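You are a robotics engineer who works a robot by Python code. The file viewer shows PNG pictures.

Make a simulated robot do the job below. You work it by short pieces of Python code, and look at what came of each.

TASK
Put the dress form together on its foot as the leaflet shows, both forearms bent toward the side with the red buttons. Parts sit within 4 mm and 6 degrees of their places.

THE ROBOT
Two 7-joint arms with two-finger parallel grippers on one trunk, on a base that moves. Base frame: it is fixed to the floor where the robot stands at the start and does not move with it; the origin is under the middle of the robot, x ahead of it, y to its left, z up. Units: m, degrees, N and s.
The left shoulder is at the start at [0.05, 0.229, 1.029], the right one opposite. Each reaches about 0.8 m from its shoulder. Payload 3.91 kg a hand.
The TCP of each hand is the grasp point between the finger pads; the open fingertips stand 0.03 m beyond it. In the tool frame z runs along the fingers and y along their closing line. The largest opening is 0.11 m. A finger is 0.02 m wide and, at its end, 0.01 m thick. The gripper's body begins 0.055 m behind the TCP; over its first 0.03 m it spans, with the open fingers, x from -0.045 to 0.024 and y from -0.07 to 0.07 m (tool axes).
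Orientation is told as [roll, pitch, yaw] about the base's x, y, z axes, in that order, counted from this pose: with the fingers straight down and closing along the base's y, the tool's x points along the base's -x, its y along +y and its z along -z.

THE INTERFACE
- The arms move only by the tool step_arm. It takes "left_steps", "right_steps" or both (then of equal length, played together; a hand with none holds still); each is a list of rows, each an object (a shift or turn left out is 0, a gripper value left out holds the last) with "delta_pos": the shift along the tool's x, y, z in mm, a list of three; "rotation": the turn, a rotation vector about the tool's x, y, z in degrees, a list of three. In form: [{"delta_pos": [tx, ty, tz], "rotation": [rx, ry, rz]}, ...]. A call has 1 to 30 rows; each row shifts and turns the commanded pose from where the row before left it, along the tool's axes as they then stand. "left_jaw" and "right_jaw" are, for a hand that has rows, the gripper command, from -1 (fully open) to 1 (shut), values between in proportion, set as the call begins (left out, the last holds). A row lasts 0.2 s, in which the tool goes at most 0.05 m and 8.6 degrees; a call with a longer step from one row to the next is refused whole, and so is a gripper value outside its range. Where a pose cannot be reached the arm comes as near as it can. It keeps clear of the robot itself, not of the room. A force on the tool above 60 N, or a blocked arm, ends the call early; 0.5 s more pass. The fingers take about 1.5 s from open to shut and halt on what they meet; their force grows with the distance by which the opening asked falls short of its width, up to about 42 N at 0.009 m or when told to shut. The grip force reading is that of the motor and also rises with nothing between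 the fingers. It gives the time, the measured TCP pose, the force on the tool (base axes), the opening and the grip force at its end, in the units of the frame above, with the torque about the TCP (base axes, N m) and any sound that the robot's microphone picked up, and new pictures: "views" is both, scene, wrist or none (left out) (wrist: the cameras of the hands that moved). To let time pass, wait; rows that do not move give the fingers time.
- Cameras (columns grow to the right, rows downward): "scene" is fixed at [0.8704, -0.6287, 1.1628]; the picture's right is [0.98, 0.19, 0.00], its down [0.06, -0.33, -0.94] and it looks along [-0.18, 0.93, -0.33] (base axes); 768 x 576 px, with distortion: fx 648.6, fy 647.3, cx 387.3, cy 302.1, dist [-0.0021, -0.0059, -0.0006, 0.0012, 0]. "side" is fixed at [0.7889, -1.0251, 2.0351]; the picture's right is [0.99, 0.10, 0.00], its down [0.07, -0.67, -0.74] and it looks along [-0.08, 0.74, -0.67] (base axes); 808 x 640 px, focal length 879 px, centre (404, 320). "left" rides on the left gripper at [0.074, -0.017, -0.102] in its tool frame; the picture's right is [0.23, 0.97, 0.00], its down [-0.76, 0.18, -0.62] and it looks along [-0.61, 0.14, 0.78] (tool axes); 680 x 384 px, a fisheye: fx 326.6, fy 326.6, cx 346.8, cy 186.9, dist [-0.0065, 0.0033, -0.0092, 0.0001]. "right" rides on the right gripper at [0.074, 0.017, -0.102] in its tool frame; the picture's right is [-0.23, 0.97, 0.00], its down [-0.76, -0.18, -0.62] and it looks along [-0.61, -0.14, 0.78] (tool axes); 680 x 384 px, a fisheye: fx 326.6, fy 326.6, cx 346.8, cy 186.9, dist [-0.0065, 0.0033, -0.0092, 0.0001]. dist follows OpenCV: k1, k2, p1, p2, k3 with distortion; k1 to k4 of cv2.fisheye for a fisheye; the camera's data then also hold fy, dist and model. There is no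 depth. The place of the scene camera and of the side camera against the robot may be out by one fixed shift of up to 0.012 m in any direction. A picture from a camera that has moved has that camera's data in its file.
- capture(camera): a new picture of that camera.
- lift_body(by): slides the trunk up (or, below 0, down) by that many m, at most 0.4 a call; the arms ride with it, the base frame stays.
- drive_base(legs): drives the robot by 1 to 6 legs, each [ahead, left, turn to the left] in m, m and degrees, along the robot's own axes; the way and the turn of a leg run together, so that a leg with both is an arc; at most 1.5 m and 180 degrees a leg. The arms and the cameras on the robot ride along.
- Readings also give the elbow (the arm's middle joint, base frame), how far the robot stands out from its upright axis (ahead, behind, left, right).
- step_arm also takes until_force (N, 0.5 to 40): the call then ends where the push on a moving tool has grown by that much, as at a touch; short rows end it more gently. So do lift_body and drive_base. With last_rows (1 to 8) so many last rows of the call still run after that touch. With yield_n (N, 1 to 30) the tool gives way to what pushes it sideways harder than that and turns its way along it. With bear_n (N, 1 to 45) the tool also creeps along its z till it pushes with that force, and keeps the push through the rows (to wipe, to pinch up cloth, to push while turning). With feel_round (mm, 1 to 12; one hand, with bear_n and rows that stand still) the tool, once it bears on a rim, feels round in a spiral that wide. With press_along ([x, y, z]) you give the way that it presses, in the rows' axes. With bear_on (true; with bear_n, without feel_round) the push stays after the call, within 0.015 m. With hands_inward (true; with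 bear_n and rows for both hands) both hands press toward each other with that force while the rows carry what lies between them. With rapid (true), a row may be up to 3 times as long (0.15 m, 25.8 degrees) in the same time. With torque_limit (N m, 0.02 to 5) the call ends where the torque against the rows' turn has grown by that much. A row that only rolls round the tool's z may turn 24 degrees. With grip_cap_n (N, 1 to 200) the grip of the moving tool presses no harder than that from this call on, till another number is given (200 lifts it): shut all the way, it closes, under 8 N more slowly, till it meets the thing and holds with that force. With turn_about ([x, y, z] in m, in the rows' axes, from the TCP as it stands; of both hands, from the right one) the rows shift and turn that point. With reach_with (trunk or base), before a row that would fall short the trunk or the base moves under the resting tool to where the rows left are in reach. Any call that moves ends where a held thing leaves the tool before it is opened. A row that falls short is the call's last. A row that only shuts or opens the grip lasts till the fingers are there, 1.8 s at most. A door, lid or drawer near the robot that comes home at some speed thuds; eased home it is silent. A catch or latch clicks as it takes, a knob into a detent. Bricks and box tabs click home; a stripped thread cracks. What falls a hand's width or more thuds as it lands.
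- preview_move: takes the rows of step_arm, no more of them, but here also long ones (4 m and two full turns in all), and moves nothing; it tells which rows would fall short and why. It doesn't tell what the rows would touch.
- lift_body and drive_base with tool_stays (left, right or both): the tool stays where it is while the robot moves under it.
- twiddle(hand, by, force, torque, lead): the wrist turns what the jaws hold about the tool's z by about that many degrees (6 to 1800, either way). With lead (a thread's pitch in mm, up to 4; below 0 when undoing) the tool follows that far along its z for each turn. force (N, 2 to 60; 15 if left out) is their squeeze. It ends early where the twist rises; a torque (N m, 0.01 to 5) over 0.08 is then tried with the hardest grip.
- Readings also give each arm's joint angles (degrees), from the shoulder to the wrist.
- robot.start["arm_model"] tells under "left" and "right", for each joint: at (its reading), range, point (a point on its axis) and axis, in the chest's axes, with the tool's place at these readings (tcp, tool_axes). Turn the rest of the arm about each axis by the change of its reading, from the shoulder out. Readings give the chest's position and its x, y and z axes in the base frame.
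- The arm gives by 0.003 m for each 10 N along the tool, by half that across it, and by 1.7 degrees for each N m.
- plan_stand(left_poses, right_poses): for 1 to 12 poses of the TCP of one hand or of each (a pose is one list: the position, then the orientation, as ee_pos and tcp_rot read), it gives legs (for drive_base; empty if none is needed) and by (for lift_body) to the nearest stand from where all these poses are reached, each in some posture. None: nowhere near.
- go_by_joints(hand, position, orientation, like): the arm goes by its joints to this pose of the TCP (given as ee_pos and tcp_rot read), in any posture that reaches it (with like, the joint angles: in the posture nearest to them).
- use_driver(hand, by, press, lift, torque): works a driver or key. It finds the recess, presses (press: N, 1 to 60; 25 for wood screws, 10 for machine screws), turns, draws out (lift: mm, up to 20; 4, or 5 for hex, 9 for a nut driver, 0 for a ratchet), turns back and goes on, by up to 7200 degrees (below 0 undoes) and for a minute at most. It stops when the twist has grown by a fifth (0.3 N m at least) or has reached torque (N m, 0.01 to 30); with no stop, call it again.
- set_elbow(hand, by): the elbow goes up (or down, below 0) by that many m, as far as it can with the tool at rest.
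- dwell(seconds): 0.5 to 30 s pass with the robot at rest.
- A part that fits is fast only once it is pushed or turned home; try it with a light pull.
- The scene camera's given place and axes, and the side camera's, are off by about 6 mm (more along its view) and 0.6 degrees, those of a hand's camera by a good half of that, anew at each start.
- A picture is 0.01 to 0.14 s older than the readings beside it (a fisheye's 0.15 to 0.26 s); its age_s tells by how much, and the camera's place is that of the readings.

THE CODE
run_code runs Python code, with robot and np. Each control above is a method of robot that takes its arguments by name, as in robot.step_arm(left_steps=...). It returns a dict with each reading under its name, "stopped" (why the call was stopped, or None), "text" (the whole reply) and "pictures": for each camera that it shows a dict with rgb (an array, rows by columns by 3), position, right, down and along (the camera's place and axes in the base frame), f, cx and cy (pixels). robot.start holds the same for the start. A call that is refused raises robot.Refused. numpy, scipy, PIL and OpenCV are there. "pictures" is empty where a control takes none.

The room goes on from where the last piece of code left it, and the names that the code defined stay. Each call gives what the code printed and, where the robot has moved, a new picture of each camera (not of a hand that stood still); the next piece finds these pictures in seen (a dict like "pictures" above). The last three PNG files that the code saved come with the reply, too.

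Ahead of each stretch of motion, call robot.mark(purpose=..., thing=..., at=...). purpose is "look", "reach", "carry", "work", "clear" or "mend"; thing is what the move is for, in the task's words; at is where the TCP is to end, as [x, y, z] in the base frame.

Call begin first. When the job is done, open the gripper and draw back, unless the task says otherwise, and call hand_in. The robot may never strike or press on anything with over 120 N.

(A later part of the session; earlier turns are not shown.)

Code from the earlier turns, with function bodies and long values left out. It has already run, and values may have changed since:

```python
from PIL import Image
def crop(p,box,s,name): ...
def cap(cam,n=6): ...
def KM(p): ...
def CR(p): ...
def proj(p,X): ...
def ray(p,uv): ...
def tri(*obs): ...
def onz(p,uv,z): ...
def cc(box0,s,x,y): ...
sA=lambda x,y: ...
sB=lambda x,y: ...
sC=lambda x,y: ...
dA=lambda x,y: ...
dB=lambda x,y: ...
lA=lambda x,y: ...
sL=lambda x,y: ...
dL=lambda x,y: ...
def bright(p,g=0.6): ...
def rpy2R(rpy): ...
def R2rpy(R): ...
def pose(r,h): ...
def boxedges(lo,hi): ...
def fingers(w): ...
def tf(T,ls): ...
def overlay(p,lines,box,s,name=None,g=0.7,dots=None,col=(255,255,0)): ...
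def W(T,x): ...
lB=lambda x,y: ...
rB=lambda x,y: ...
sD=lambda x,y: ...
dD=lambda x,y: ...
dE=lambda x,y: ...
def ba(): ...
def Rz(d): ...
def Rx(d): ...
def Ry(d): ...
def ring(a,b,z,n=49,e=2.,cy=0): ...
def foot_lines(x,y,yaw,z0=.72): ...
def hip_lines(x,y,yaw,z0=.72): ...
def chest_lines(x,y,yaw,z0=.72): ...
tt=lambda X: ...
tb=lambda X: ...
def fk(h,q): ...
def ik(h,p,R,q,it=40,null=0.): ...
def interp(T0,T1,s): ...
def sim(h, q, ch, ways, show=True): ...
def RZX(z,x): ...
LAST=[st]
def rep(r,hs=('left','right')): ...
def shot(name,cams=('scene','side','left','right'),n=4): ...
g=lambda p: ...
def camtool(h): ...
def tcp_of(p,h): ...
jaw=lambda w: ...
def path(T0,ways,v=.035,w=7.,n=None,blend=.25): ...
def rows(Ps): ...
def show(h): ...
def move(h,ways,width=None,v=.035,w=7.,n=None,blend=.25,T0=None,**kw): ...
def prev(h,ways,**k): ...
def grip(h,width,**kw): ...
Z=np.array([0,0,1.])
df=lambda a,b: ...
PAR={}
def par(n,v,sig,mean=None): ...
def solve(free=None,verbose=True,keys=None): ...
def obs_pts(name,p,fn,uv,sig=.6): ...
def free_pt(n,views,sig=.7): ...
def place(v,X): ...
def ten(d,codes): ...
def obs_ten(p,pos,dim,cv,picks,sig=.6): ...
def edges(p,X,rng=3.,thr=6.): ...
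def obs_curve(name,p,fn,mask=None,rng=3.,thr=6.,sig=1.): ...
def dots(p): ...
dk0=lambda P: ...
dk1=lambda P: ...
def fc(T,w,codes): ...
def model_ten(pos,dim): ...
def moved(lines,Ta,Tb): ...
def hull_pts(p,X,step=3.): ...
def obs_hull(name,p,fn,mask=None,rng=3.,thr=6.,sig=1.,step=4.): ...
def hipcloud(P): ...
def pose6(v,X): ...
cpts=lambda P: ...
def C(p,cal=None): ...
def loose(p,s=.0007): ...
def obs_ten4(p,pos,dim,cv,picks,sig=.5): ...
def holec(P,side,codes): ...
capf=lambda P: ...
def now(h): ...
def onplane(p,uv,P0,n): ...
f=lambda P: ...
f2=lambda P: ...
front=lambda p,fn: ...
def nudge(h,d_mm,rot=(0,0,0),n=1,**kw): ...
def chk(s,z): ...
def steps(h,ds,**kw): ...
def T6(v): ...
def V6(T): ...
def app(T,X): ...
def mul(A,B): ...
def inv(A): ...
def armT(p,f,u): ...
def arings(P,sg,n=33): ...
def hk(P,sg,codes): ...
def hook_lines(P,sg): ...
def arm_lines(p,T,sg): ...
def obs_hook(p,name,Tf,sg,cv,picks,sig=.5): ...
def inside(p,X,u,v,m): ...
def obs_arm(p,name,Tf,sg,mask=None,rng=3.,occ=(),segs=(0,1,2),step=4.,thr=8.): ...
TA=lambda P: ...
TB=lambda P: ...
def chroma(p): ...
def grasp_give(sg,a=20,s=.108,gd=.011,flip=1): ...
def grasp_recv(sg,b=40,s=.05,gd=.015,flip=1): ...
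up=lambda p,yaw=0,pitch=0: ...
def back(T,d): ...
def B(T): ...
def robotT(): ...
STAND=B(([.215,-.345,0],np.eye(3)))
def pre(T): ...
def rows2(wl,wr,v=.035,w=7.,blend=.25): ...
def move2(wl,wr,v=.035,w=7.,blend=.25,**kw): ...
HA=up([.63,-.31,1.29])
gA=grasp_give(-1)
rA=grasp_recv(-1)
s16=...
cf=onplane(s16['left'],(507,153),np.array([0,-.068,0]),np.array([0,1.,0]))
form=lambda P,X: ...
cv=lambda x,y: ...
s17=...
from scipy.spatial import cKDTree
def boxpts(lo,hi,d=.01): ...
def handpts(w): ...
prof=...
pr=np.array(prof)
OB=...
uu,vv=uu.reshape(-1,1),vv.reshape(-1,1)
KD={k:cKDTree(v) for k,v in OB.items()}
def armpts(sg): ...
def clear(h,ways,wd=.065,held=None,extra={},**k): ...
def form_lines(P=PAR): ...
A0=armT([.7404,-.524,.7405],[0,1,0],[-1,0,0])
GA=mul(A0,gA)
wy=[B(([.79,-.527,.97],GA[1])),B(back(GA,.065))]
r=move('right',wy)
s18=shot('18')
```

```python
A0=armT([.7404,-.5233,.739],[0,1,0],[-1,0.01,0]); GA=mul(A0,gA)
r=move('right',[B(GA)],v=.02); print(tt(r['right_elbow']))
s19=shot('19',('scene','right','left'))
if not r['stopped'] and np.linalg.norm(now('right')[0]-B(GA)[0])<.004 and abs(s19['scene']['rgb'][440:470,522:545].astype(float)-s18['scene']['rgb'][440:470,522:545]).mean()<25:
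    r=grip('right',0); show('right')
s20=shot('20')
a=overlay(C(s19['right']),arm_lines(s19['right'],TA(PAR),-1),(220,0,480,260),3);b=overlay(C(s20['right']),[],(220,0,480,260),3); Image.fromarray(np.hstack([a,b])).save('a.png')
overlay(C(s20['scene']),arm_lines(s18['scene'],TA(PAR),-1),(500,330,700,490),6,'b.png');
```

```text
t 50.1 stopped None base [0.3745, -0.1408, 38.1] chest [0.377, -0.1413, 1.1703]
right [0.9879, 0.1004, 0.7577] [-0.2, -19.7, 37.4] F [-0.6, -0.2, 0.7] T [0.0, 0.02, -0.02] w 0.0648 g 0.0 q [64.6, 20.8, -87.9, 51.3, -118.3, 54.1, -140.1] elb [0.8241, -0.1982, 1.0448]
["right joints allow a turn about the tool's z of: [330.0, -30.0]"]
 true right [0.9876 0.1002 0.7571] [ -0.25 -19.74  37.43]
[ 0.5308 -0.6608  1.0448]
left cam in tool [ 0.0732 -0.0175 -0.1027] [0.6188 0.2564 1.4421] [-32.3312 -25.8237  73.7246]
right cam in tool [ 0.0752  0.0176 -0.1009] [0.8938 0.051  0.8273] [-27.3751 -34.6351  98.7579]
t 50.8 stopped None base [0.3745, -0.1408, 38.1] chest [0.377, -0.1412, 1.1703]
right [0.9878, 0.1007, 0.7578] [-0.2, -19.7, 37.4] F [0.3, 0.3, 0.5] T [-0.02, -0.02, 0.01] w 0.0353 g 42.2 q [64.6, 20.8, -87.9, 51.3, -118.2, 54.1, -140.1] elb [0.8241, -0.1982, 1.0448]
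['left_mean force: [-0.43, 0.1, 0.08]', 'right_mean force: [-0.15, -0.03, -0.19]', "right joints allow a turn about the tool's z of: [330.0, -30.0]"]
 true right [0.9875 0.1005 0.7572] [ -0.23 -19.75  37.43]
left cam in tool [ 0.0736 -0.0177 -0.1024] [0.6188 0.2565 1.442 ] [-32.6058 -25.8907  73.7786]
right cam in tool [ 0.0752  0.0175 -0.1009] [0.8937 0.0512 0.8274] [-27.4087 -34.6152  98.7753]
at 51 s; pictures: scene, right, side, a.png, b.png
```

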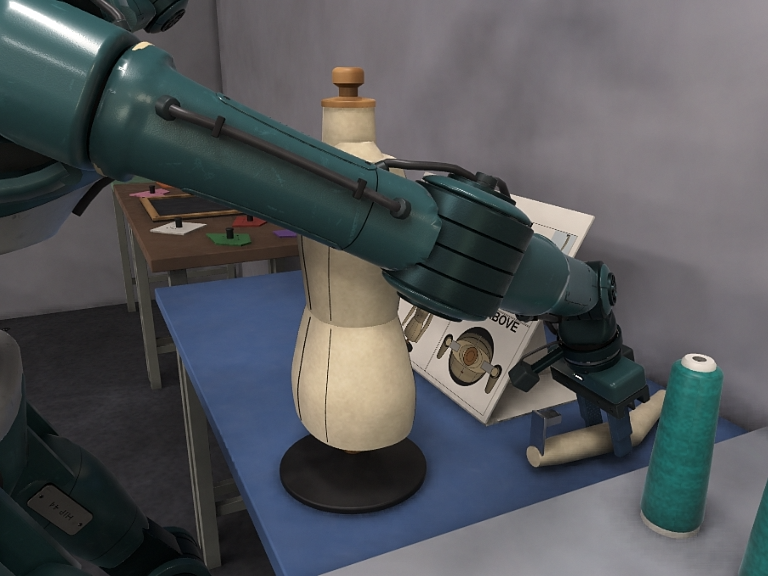

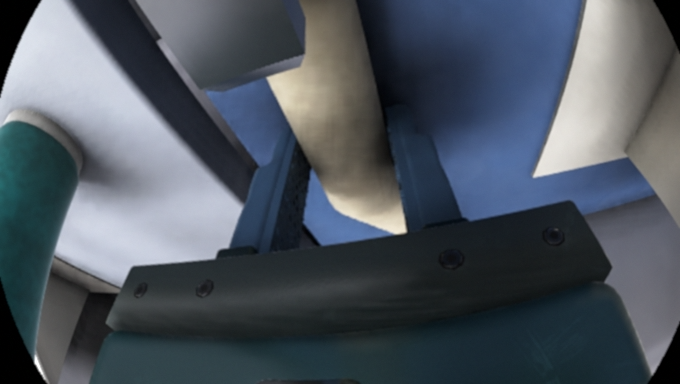

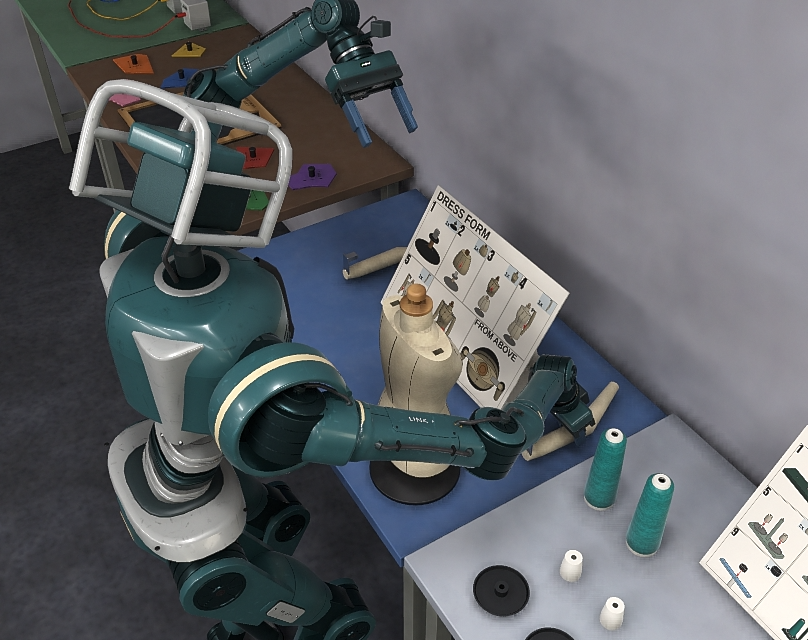

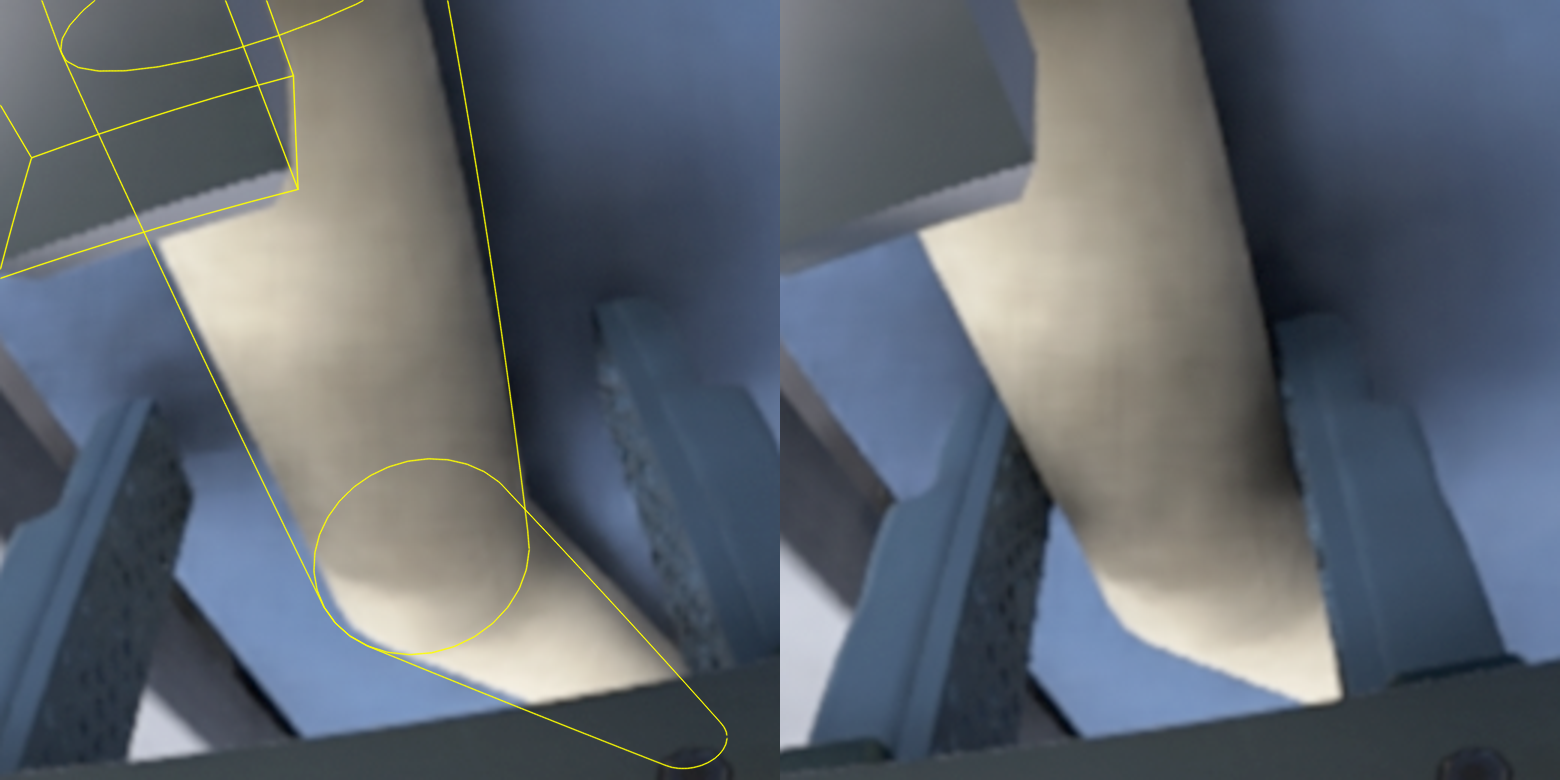

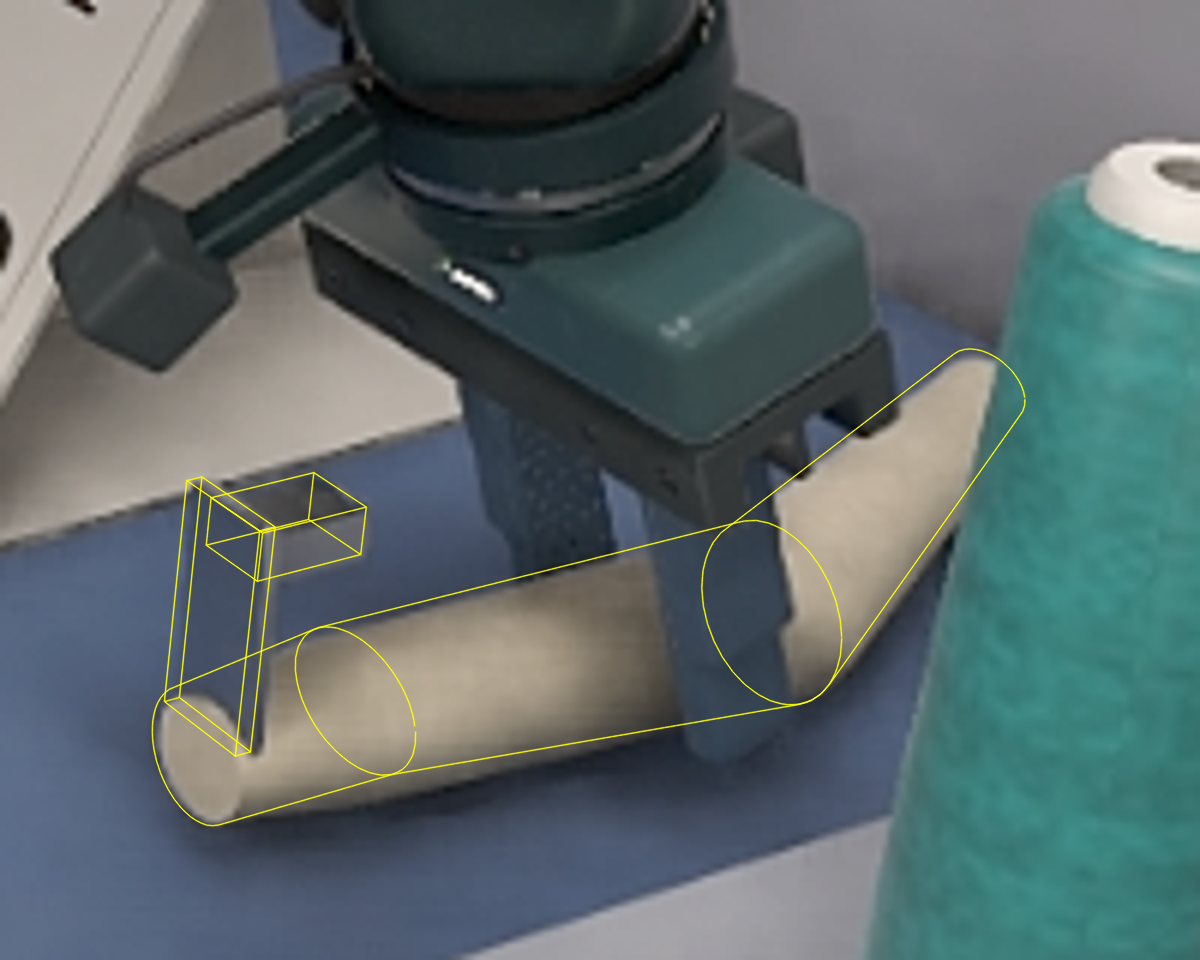

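```python
Tg=now('right'); inA=mul(inv(Tg),TA(PAR)); held=app(inA,armpts(-1))
GH=mul(HA,gA)
mid=lambda Ta,Tb,s:interp(Ta,Tb,s)[1]
wy=[B(([.805,-.525,1.0],GA[1])),B(([.77,-.48,1.19],mid(GA,GH,.35))),B(GH)]
clear('right',wy,.035,held,{'lefthand':app(now('left'),handpts(.075))},v=.04); prev('right',wy,v=.04)
```

```text
26 rows; end q [ 91.  44. -76. 110. -50.  40. -35.] err 0.0000 {'hand/form': (np.float64(0.029), 24), 'hand/leaflet': (np.float64(0.04), 0), 'hand/cones': (np.float64(0.045), 0), 'elbow/form': (np.float64(0.072), 0), 'fore/form': (np.float64(0.062), 0), 'fore/cones': (np.float64(0.066), 0), 'held/form': (np.float64(0.076), 26), 'held/leaflet': (np.float64(0.069), 8), 'held/lefthand': (np.float64(0.07), 26)}
every row is in reach
at 51 s; pictures: scene, side
```

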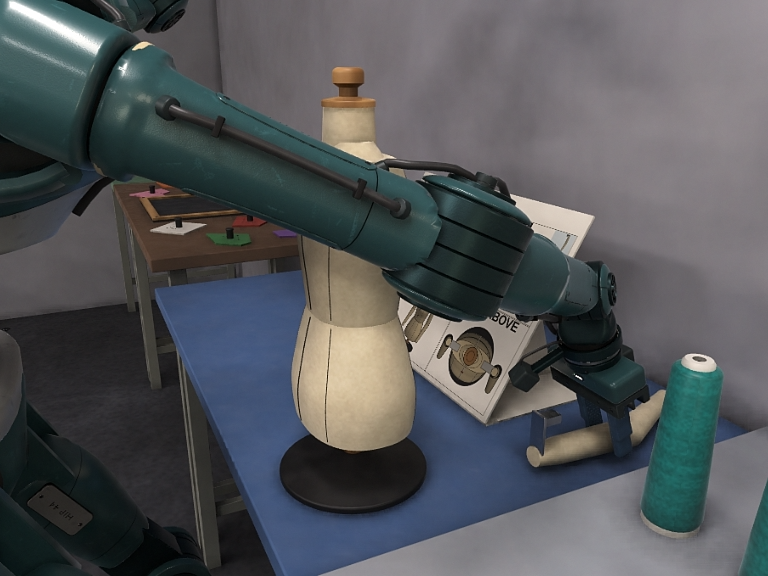

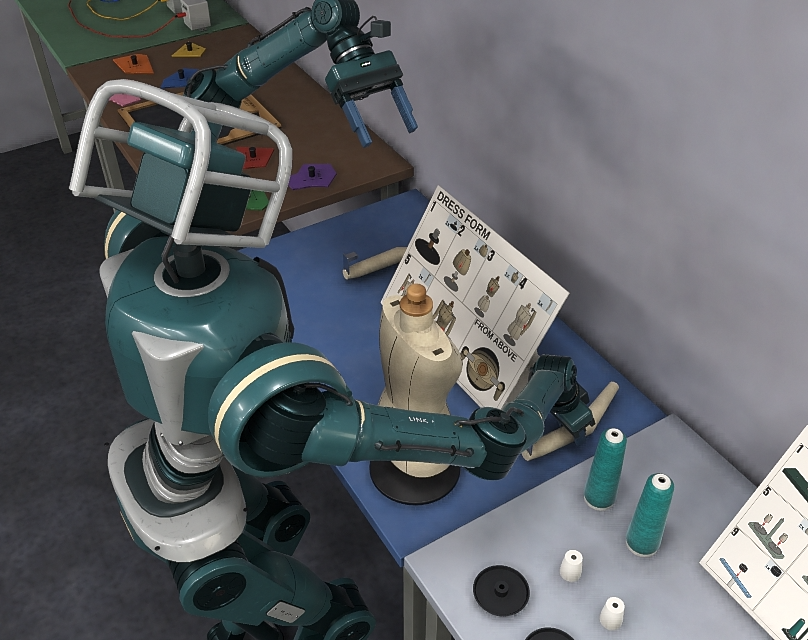

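```python
HA=up([.63,-.31,1.308]); GH=mul(HA,gA)
wy=[B(([.805,-.525,1.0],GA[1])),B(([.765,-.48,1.21],mid(GA,GH,.35))),B(GH)]
clear('right',wy,.035,held,{'lefthand':app(now('left'),handpts(.075))},v=.04)
robot.mark(purpose='carry',thing='first arm, upright to the other hand',at=B(GH)[0].tolist())
r=move('right',wy,v=.04)
s21=shot('21'); Th=mul(now('right'),inA)
overlay(C(s21['left']),arm_lines(s21['left'],Th,-1),(200,0,480,160),5,'a.png')
overlay(C(s21['side']),arm_lines(s21['side'],Th,-1),(340,100,520,360),5,'b.png')
Image.fromarray(np.dstack([g(s20['right']),g(s21['right']),g(s21['right'])]).astype(np.uint8)[:260,140:460]).resize((960,780),Image.BICUBIC).save('c.png')
```

```text
26 rows; end q [ 95.  43. -77. 109. -48.  41. -34.] err 0.0000 {'hand/form': (np.float64(0.045), 24), 'hand/leaflet': (np.float64(0.04), 0), 'hand/cones': (np.float64(0.045), 0), 'elbow/form': (np.float64(0.072), 0), 'fore/form': (np.float64(0.062), 0), 'fore/cones': (np.float64(0.066), 0), 'held/form': (np.float64(0.079), 9), 'held/leaflet': (np.float64(0.069), 8), 'held/lefthand': (np.float64(0.069), 26)}
t 56.5 stopped None base [0.3745, -0.1408, 38.1] chest [0.377, -0.1412, 1.1703]
right [0.6974, 0.1252, 1.2042] [0.2, 70.1, -52.0] F [-0.3, -0.1, 0.2] T [-0.03, -0.01, 0.02] w 0.0353 g 42.5 q [78.0, 37.8, -55.8, 109.7, -65.4, 52.3, -23.3] elb [0.8653, -0.275, 1.1304]
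["right joints allow a turn about the tool's z of: [280.0, -150.0]"]
 true right [0.6969 0.1256 1.204 ] [  0.27  70.01 -51.93]
left cam in tool [ 0.0736 -0.0177 -0.1024] [0.6189 0.2565 1.442 ] [-32.6105 -25.8849  73.7776]
right cam in tool [ 0.0744  0.017  -0.1005] [0.7532 0.0809 1.3084] [-27.5193 -34.6263  98.7842]
at 56 s; pictures: scene, right, side, a.png, b.png, c.png
```

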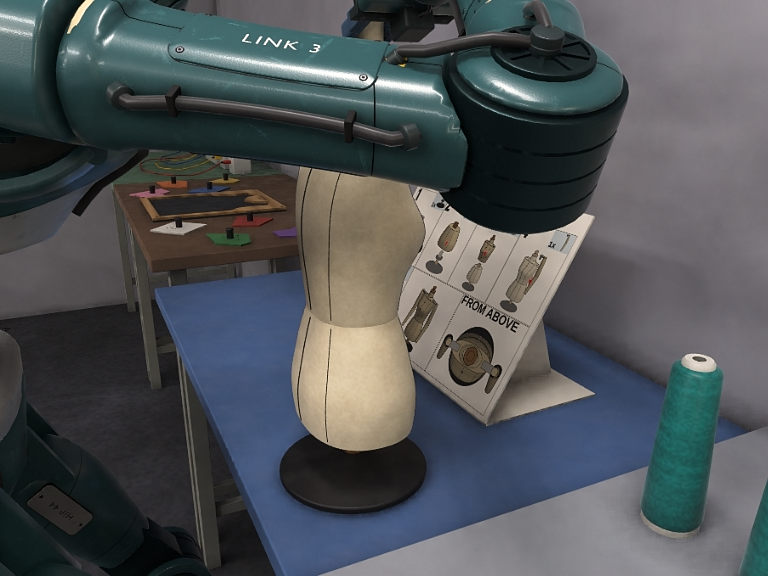

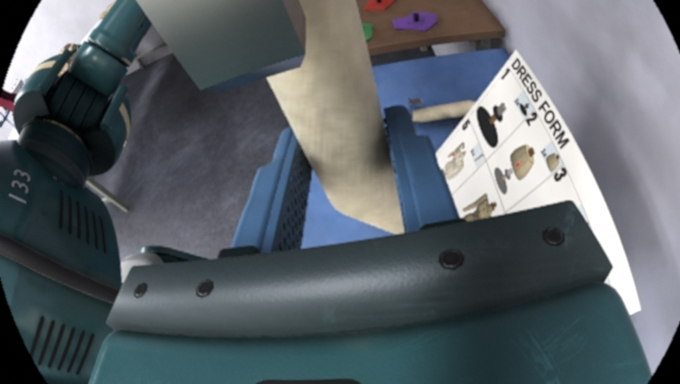

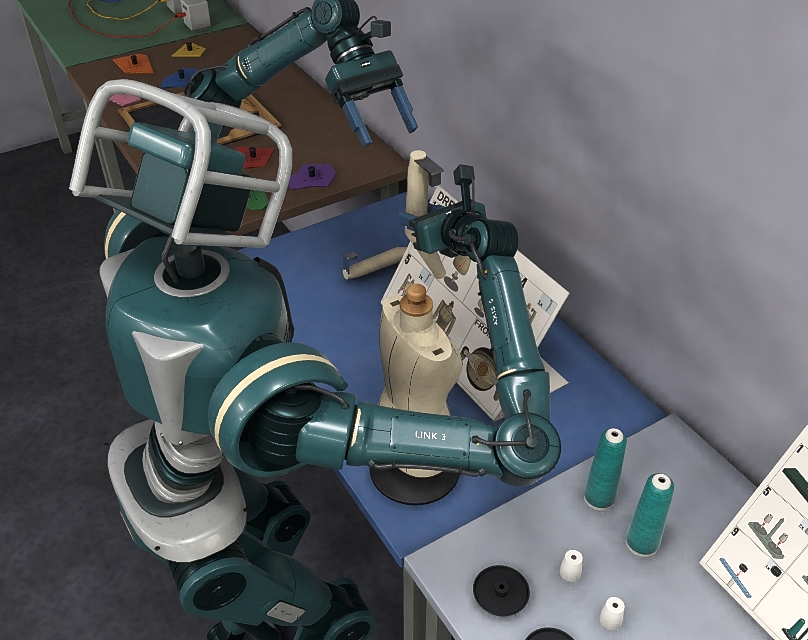

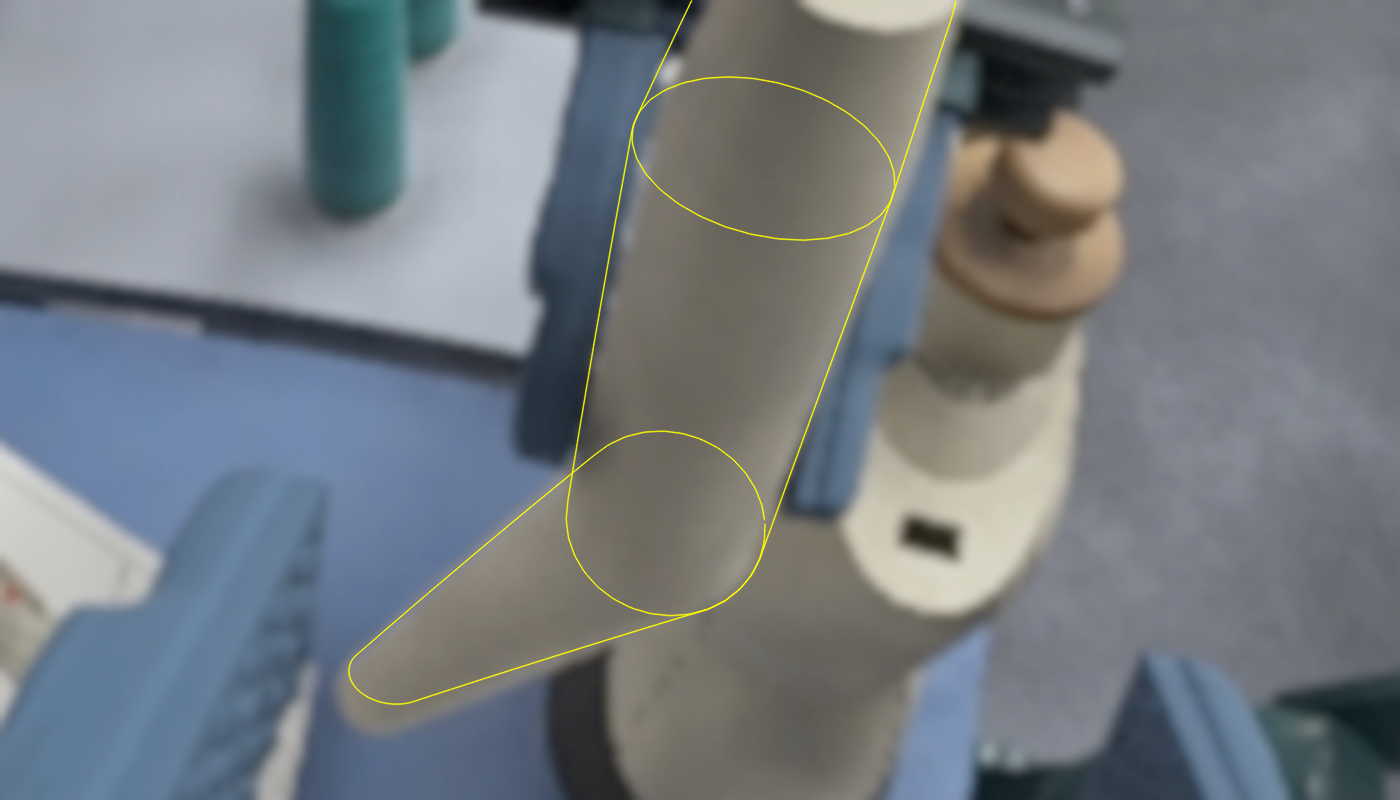

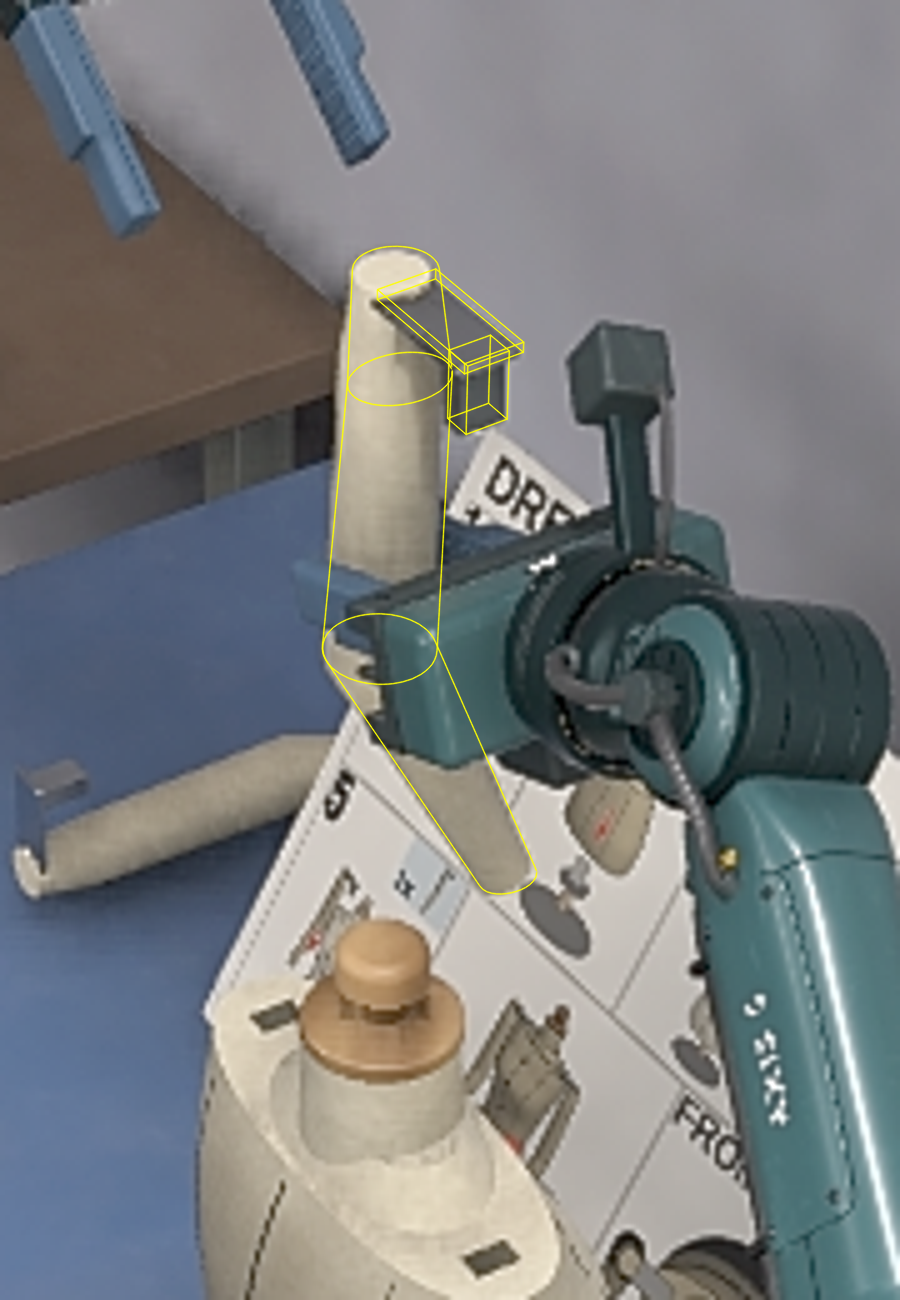

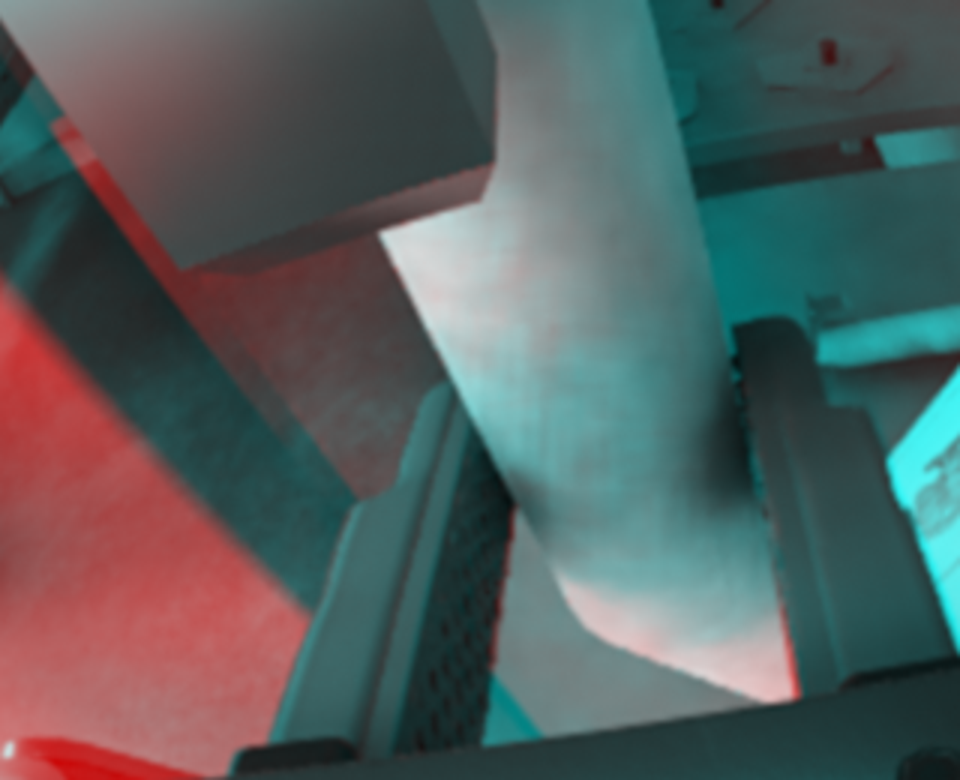

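```python
Hact=mul(now('right'),inv(gA)); Hact=(Hact[0],B(HA)[1]); tg=mul(Hact,rA); print(tt(Hact[0]))
clear('left',[tg],.06,None,{'righthand':app(now('right'),handpts(.035))})
txt=robot.preview_move(left_steps=rows(path(now('left'),[tg],v=.025)))['text']; print(txt)
if txt.startswith('every row'):
    robot.mark(purpose='reach',thing='first arm in the right hand',at=tg[0].tolist())
    r=move('left',[tg],width=.058,v=.025)
    s22=shot('22'); Th=mul(now('right'),inA)
    overlay(C(s22['left']),arm_lines(s22['left'],Th,-1),(220,0,480,240),5,'a.png')
    overlay(C(s22['side']),[],(350,80,500,260),6,'b.png')
```

```text
[ 0.628  -0.309   1.3055]
5 rows; end q [110.  42. -76.  98. 132. -69. 153.] err 0.0000 {'hand/righthand': (np.float64(0.027), 5)}
every row is in reach
t 58.4 stopped None base [0.3745, -0.1408, 38.1] chest [0.377, -0.1412, 1.1703]
left [0.6786, 0.148, 1.2634] [0.4, 50.2, 127.9] F [-0.4, -0.4, 0.4] T [0.0, -0.01, -0.05] w 0.0579 g 0.2 q [108.0, 41.5, -73.4, 98.6, 131.3, -70.0, 154.2] elb [0.342, 0.362, 1.2532]
["left joints allow a turn about the tool's z of: [340.0, -40.0]"]
 true left [0.6782 0.1487 1.2637] [  0.34  50.11 127.77]
left cam in tool [ 0.0737 -0.0176 -0.1034] [0.6733 0.1846 1.3861] [-32.6436 -25.8921  73.8111]
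right cam in tool [ 0.0742  0.0171 -0.1007] [0.7533 0.0808 1.3087] [-27.4503 -34.5339  98.8136]
at 58 s; pictures: scene, left, side, a.png, b.png
```

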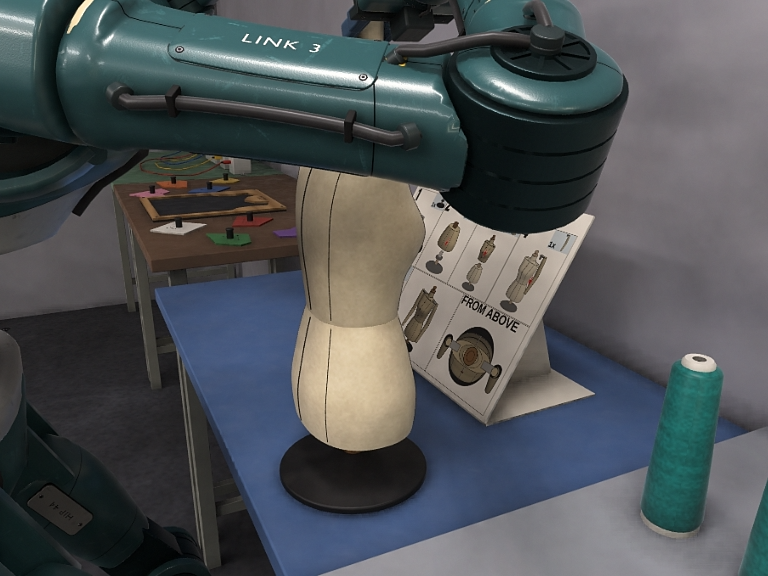

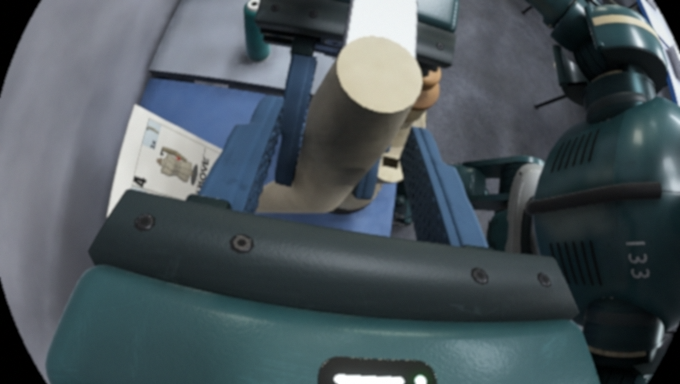

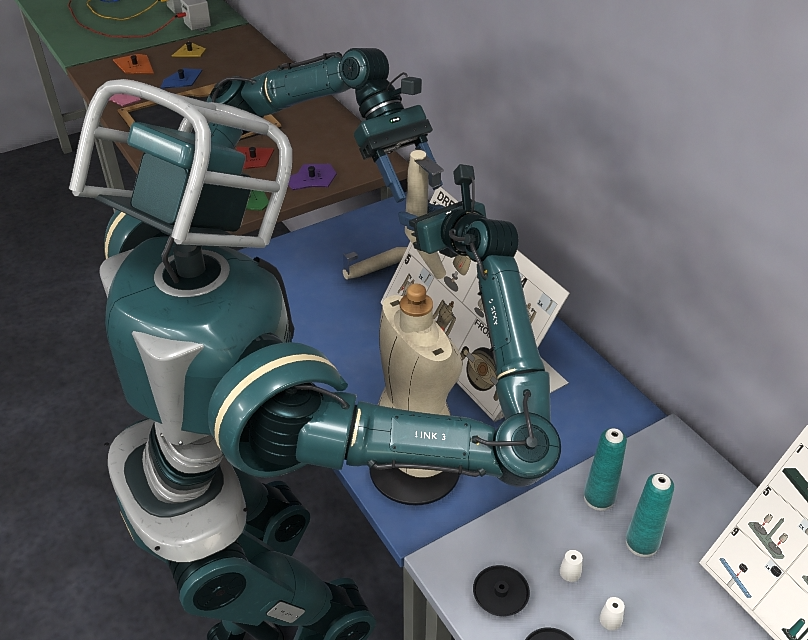

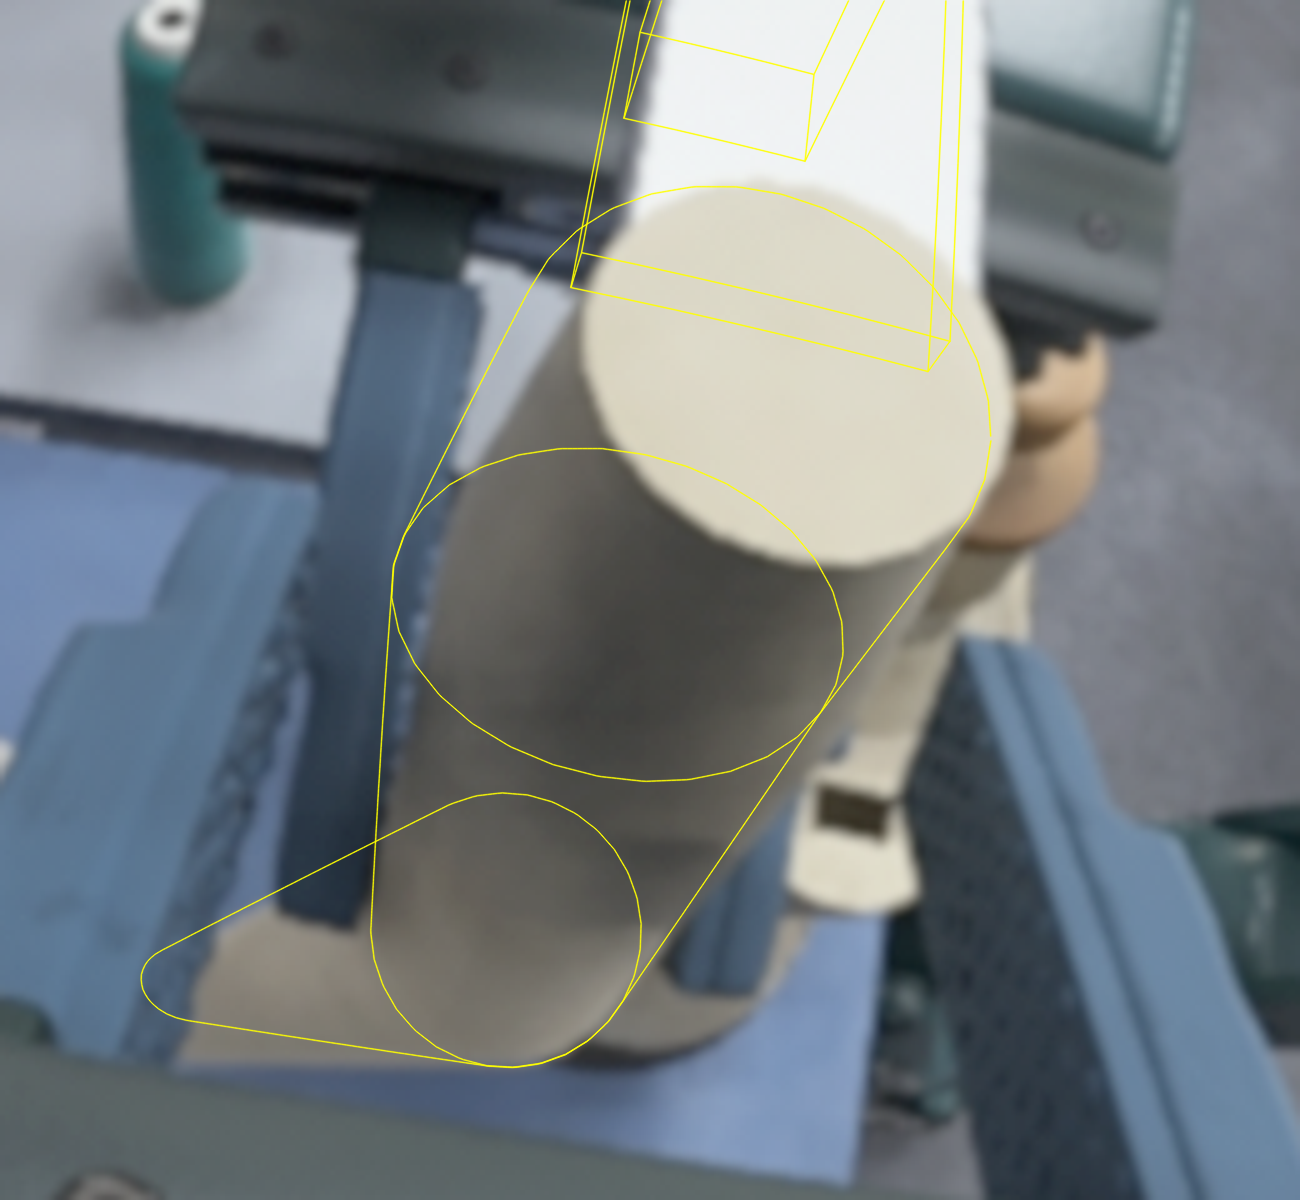

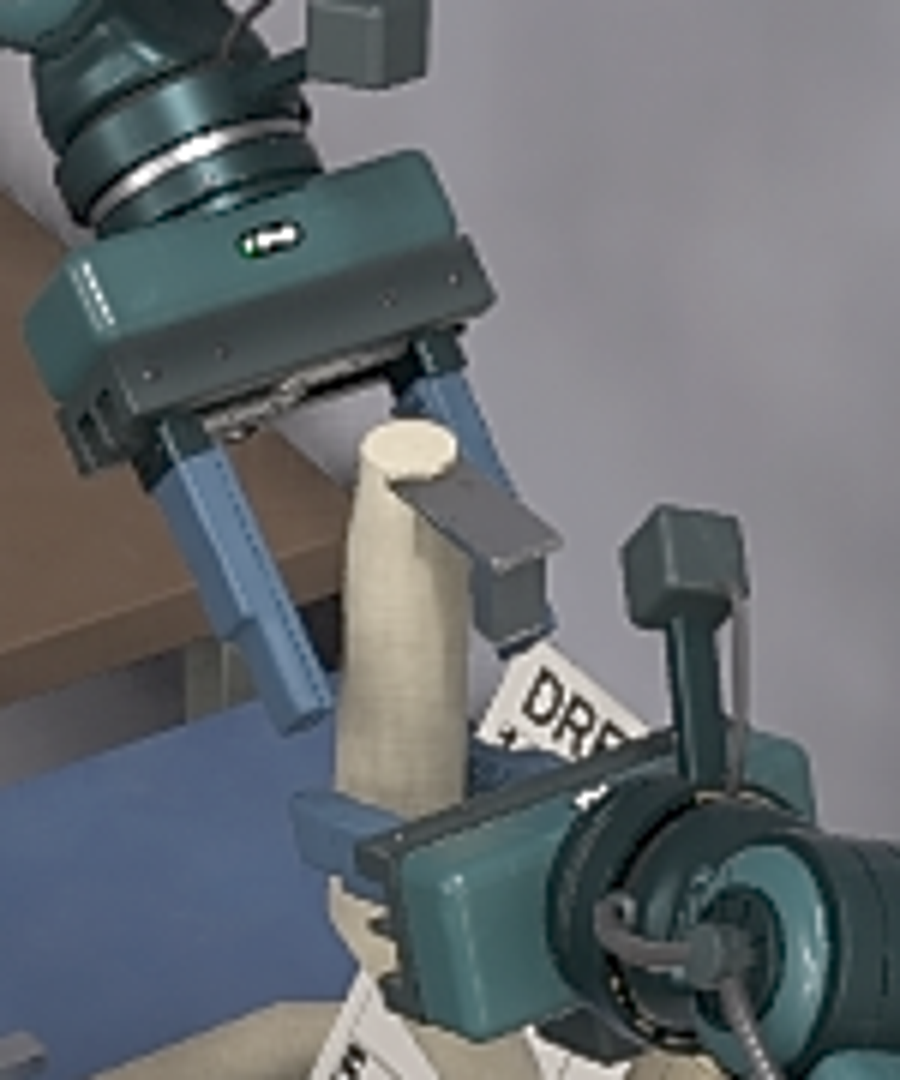

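```python
r=grip('left',0); print(r['right_contact_force'],r['right_torque'])
if .029<r['left_width']<.038:
    T=now('right'); tg=back(T,.075); tg=(tg[0]+tb([-.015,0,0]),tg[1])
    robot.mark(purpose='clear',thing='first arm, now in the left hand',at=tg[0].tolist())
    r=grip('right',.06)
    s23=shot('23',('left','right'),2)
    r=move('right',[back(T,.035),tg],v=.025)
s24=shot('24')
overlay(C(s24['right']),[],(130,0,480,250),4,'a.png')
Image.fromarray(np.dstack([g(s22['left']),g(s24['left']),g(s24['left'])]).astype(np.uint8)[:240,220:480]).resize((1040,960),Image.BICUBIC).save('c.png')
```

```text
t 59.4 stopped None base [0.3745, -0.1408, 38.1] chest [0.377, -0.1412, 1.1703]
left [0.6795, 0.1489, 1.2642] [0.3, 50.2, 127.7] F [1.4, 0.3, 0.0] T [-0.03, -0.01, 0.01] w 0.0395 g 42.1 q [108.0, 41.4, -73.4, 98.5, 131.2, -69.9, 154.1] elb [0.342, 0.362, 1.2532]
['left_mean force: [1.1, 0.46, -0.02]', 'right_mean force: [-1.26, -0.36, -0.73]', "left joints allow a turn about the tool's z of: [340.0, -40.0]"]
[-0.5, -0.6, -0.8] [0.01, -0.09, 0.1]
left cam in tool [ 0.0733 -0.0163 -0.102 ] [0.6736 0.184  1.3858] [-32.5274 -25.9379  73.6609]
right cam in tool [ 0.0744  0.017  -0.1005] [0.7528 0.0808 1.3087] [-27.4917 -34.549   98.8097]
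at 59 s; pictures: scene, left, side, a.png, c.png
```

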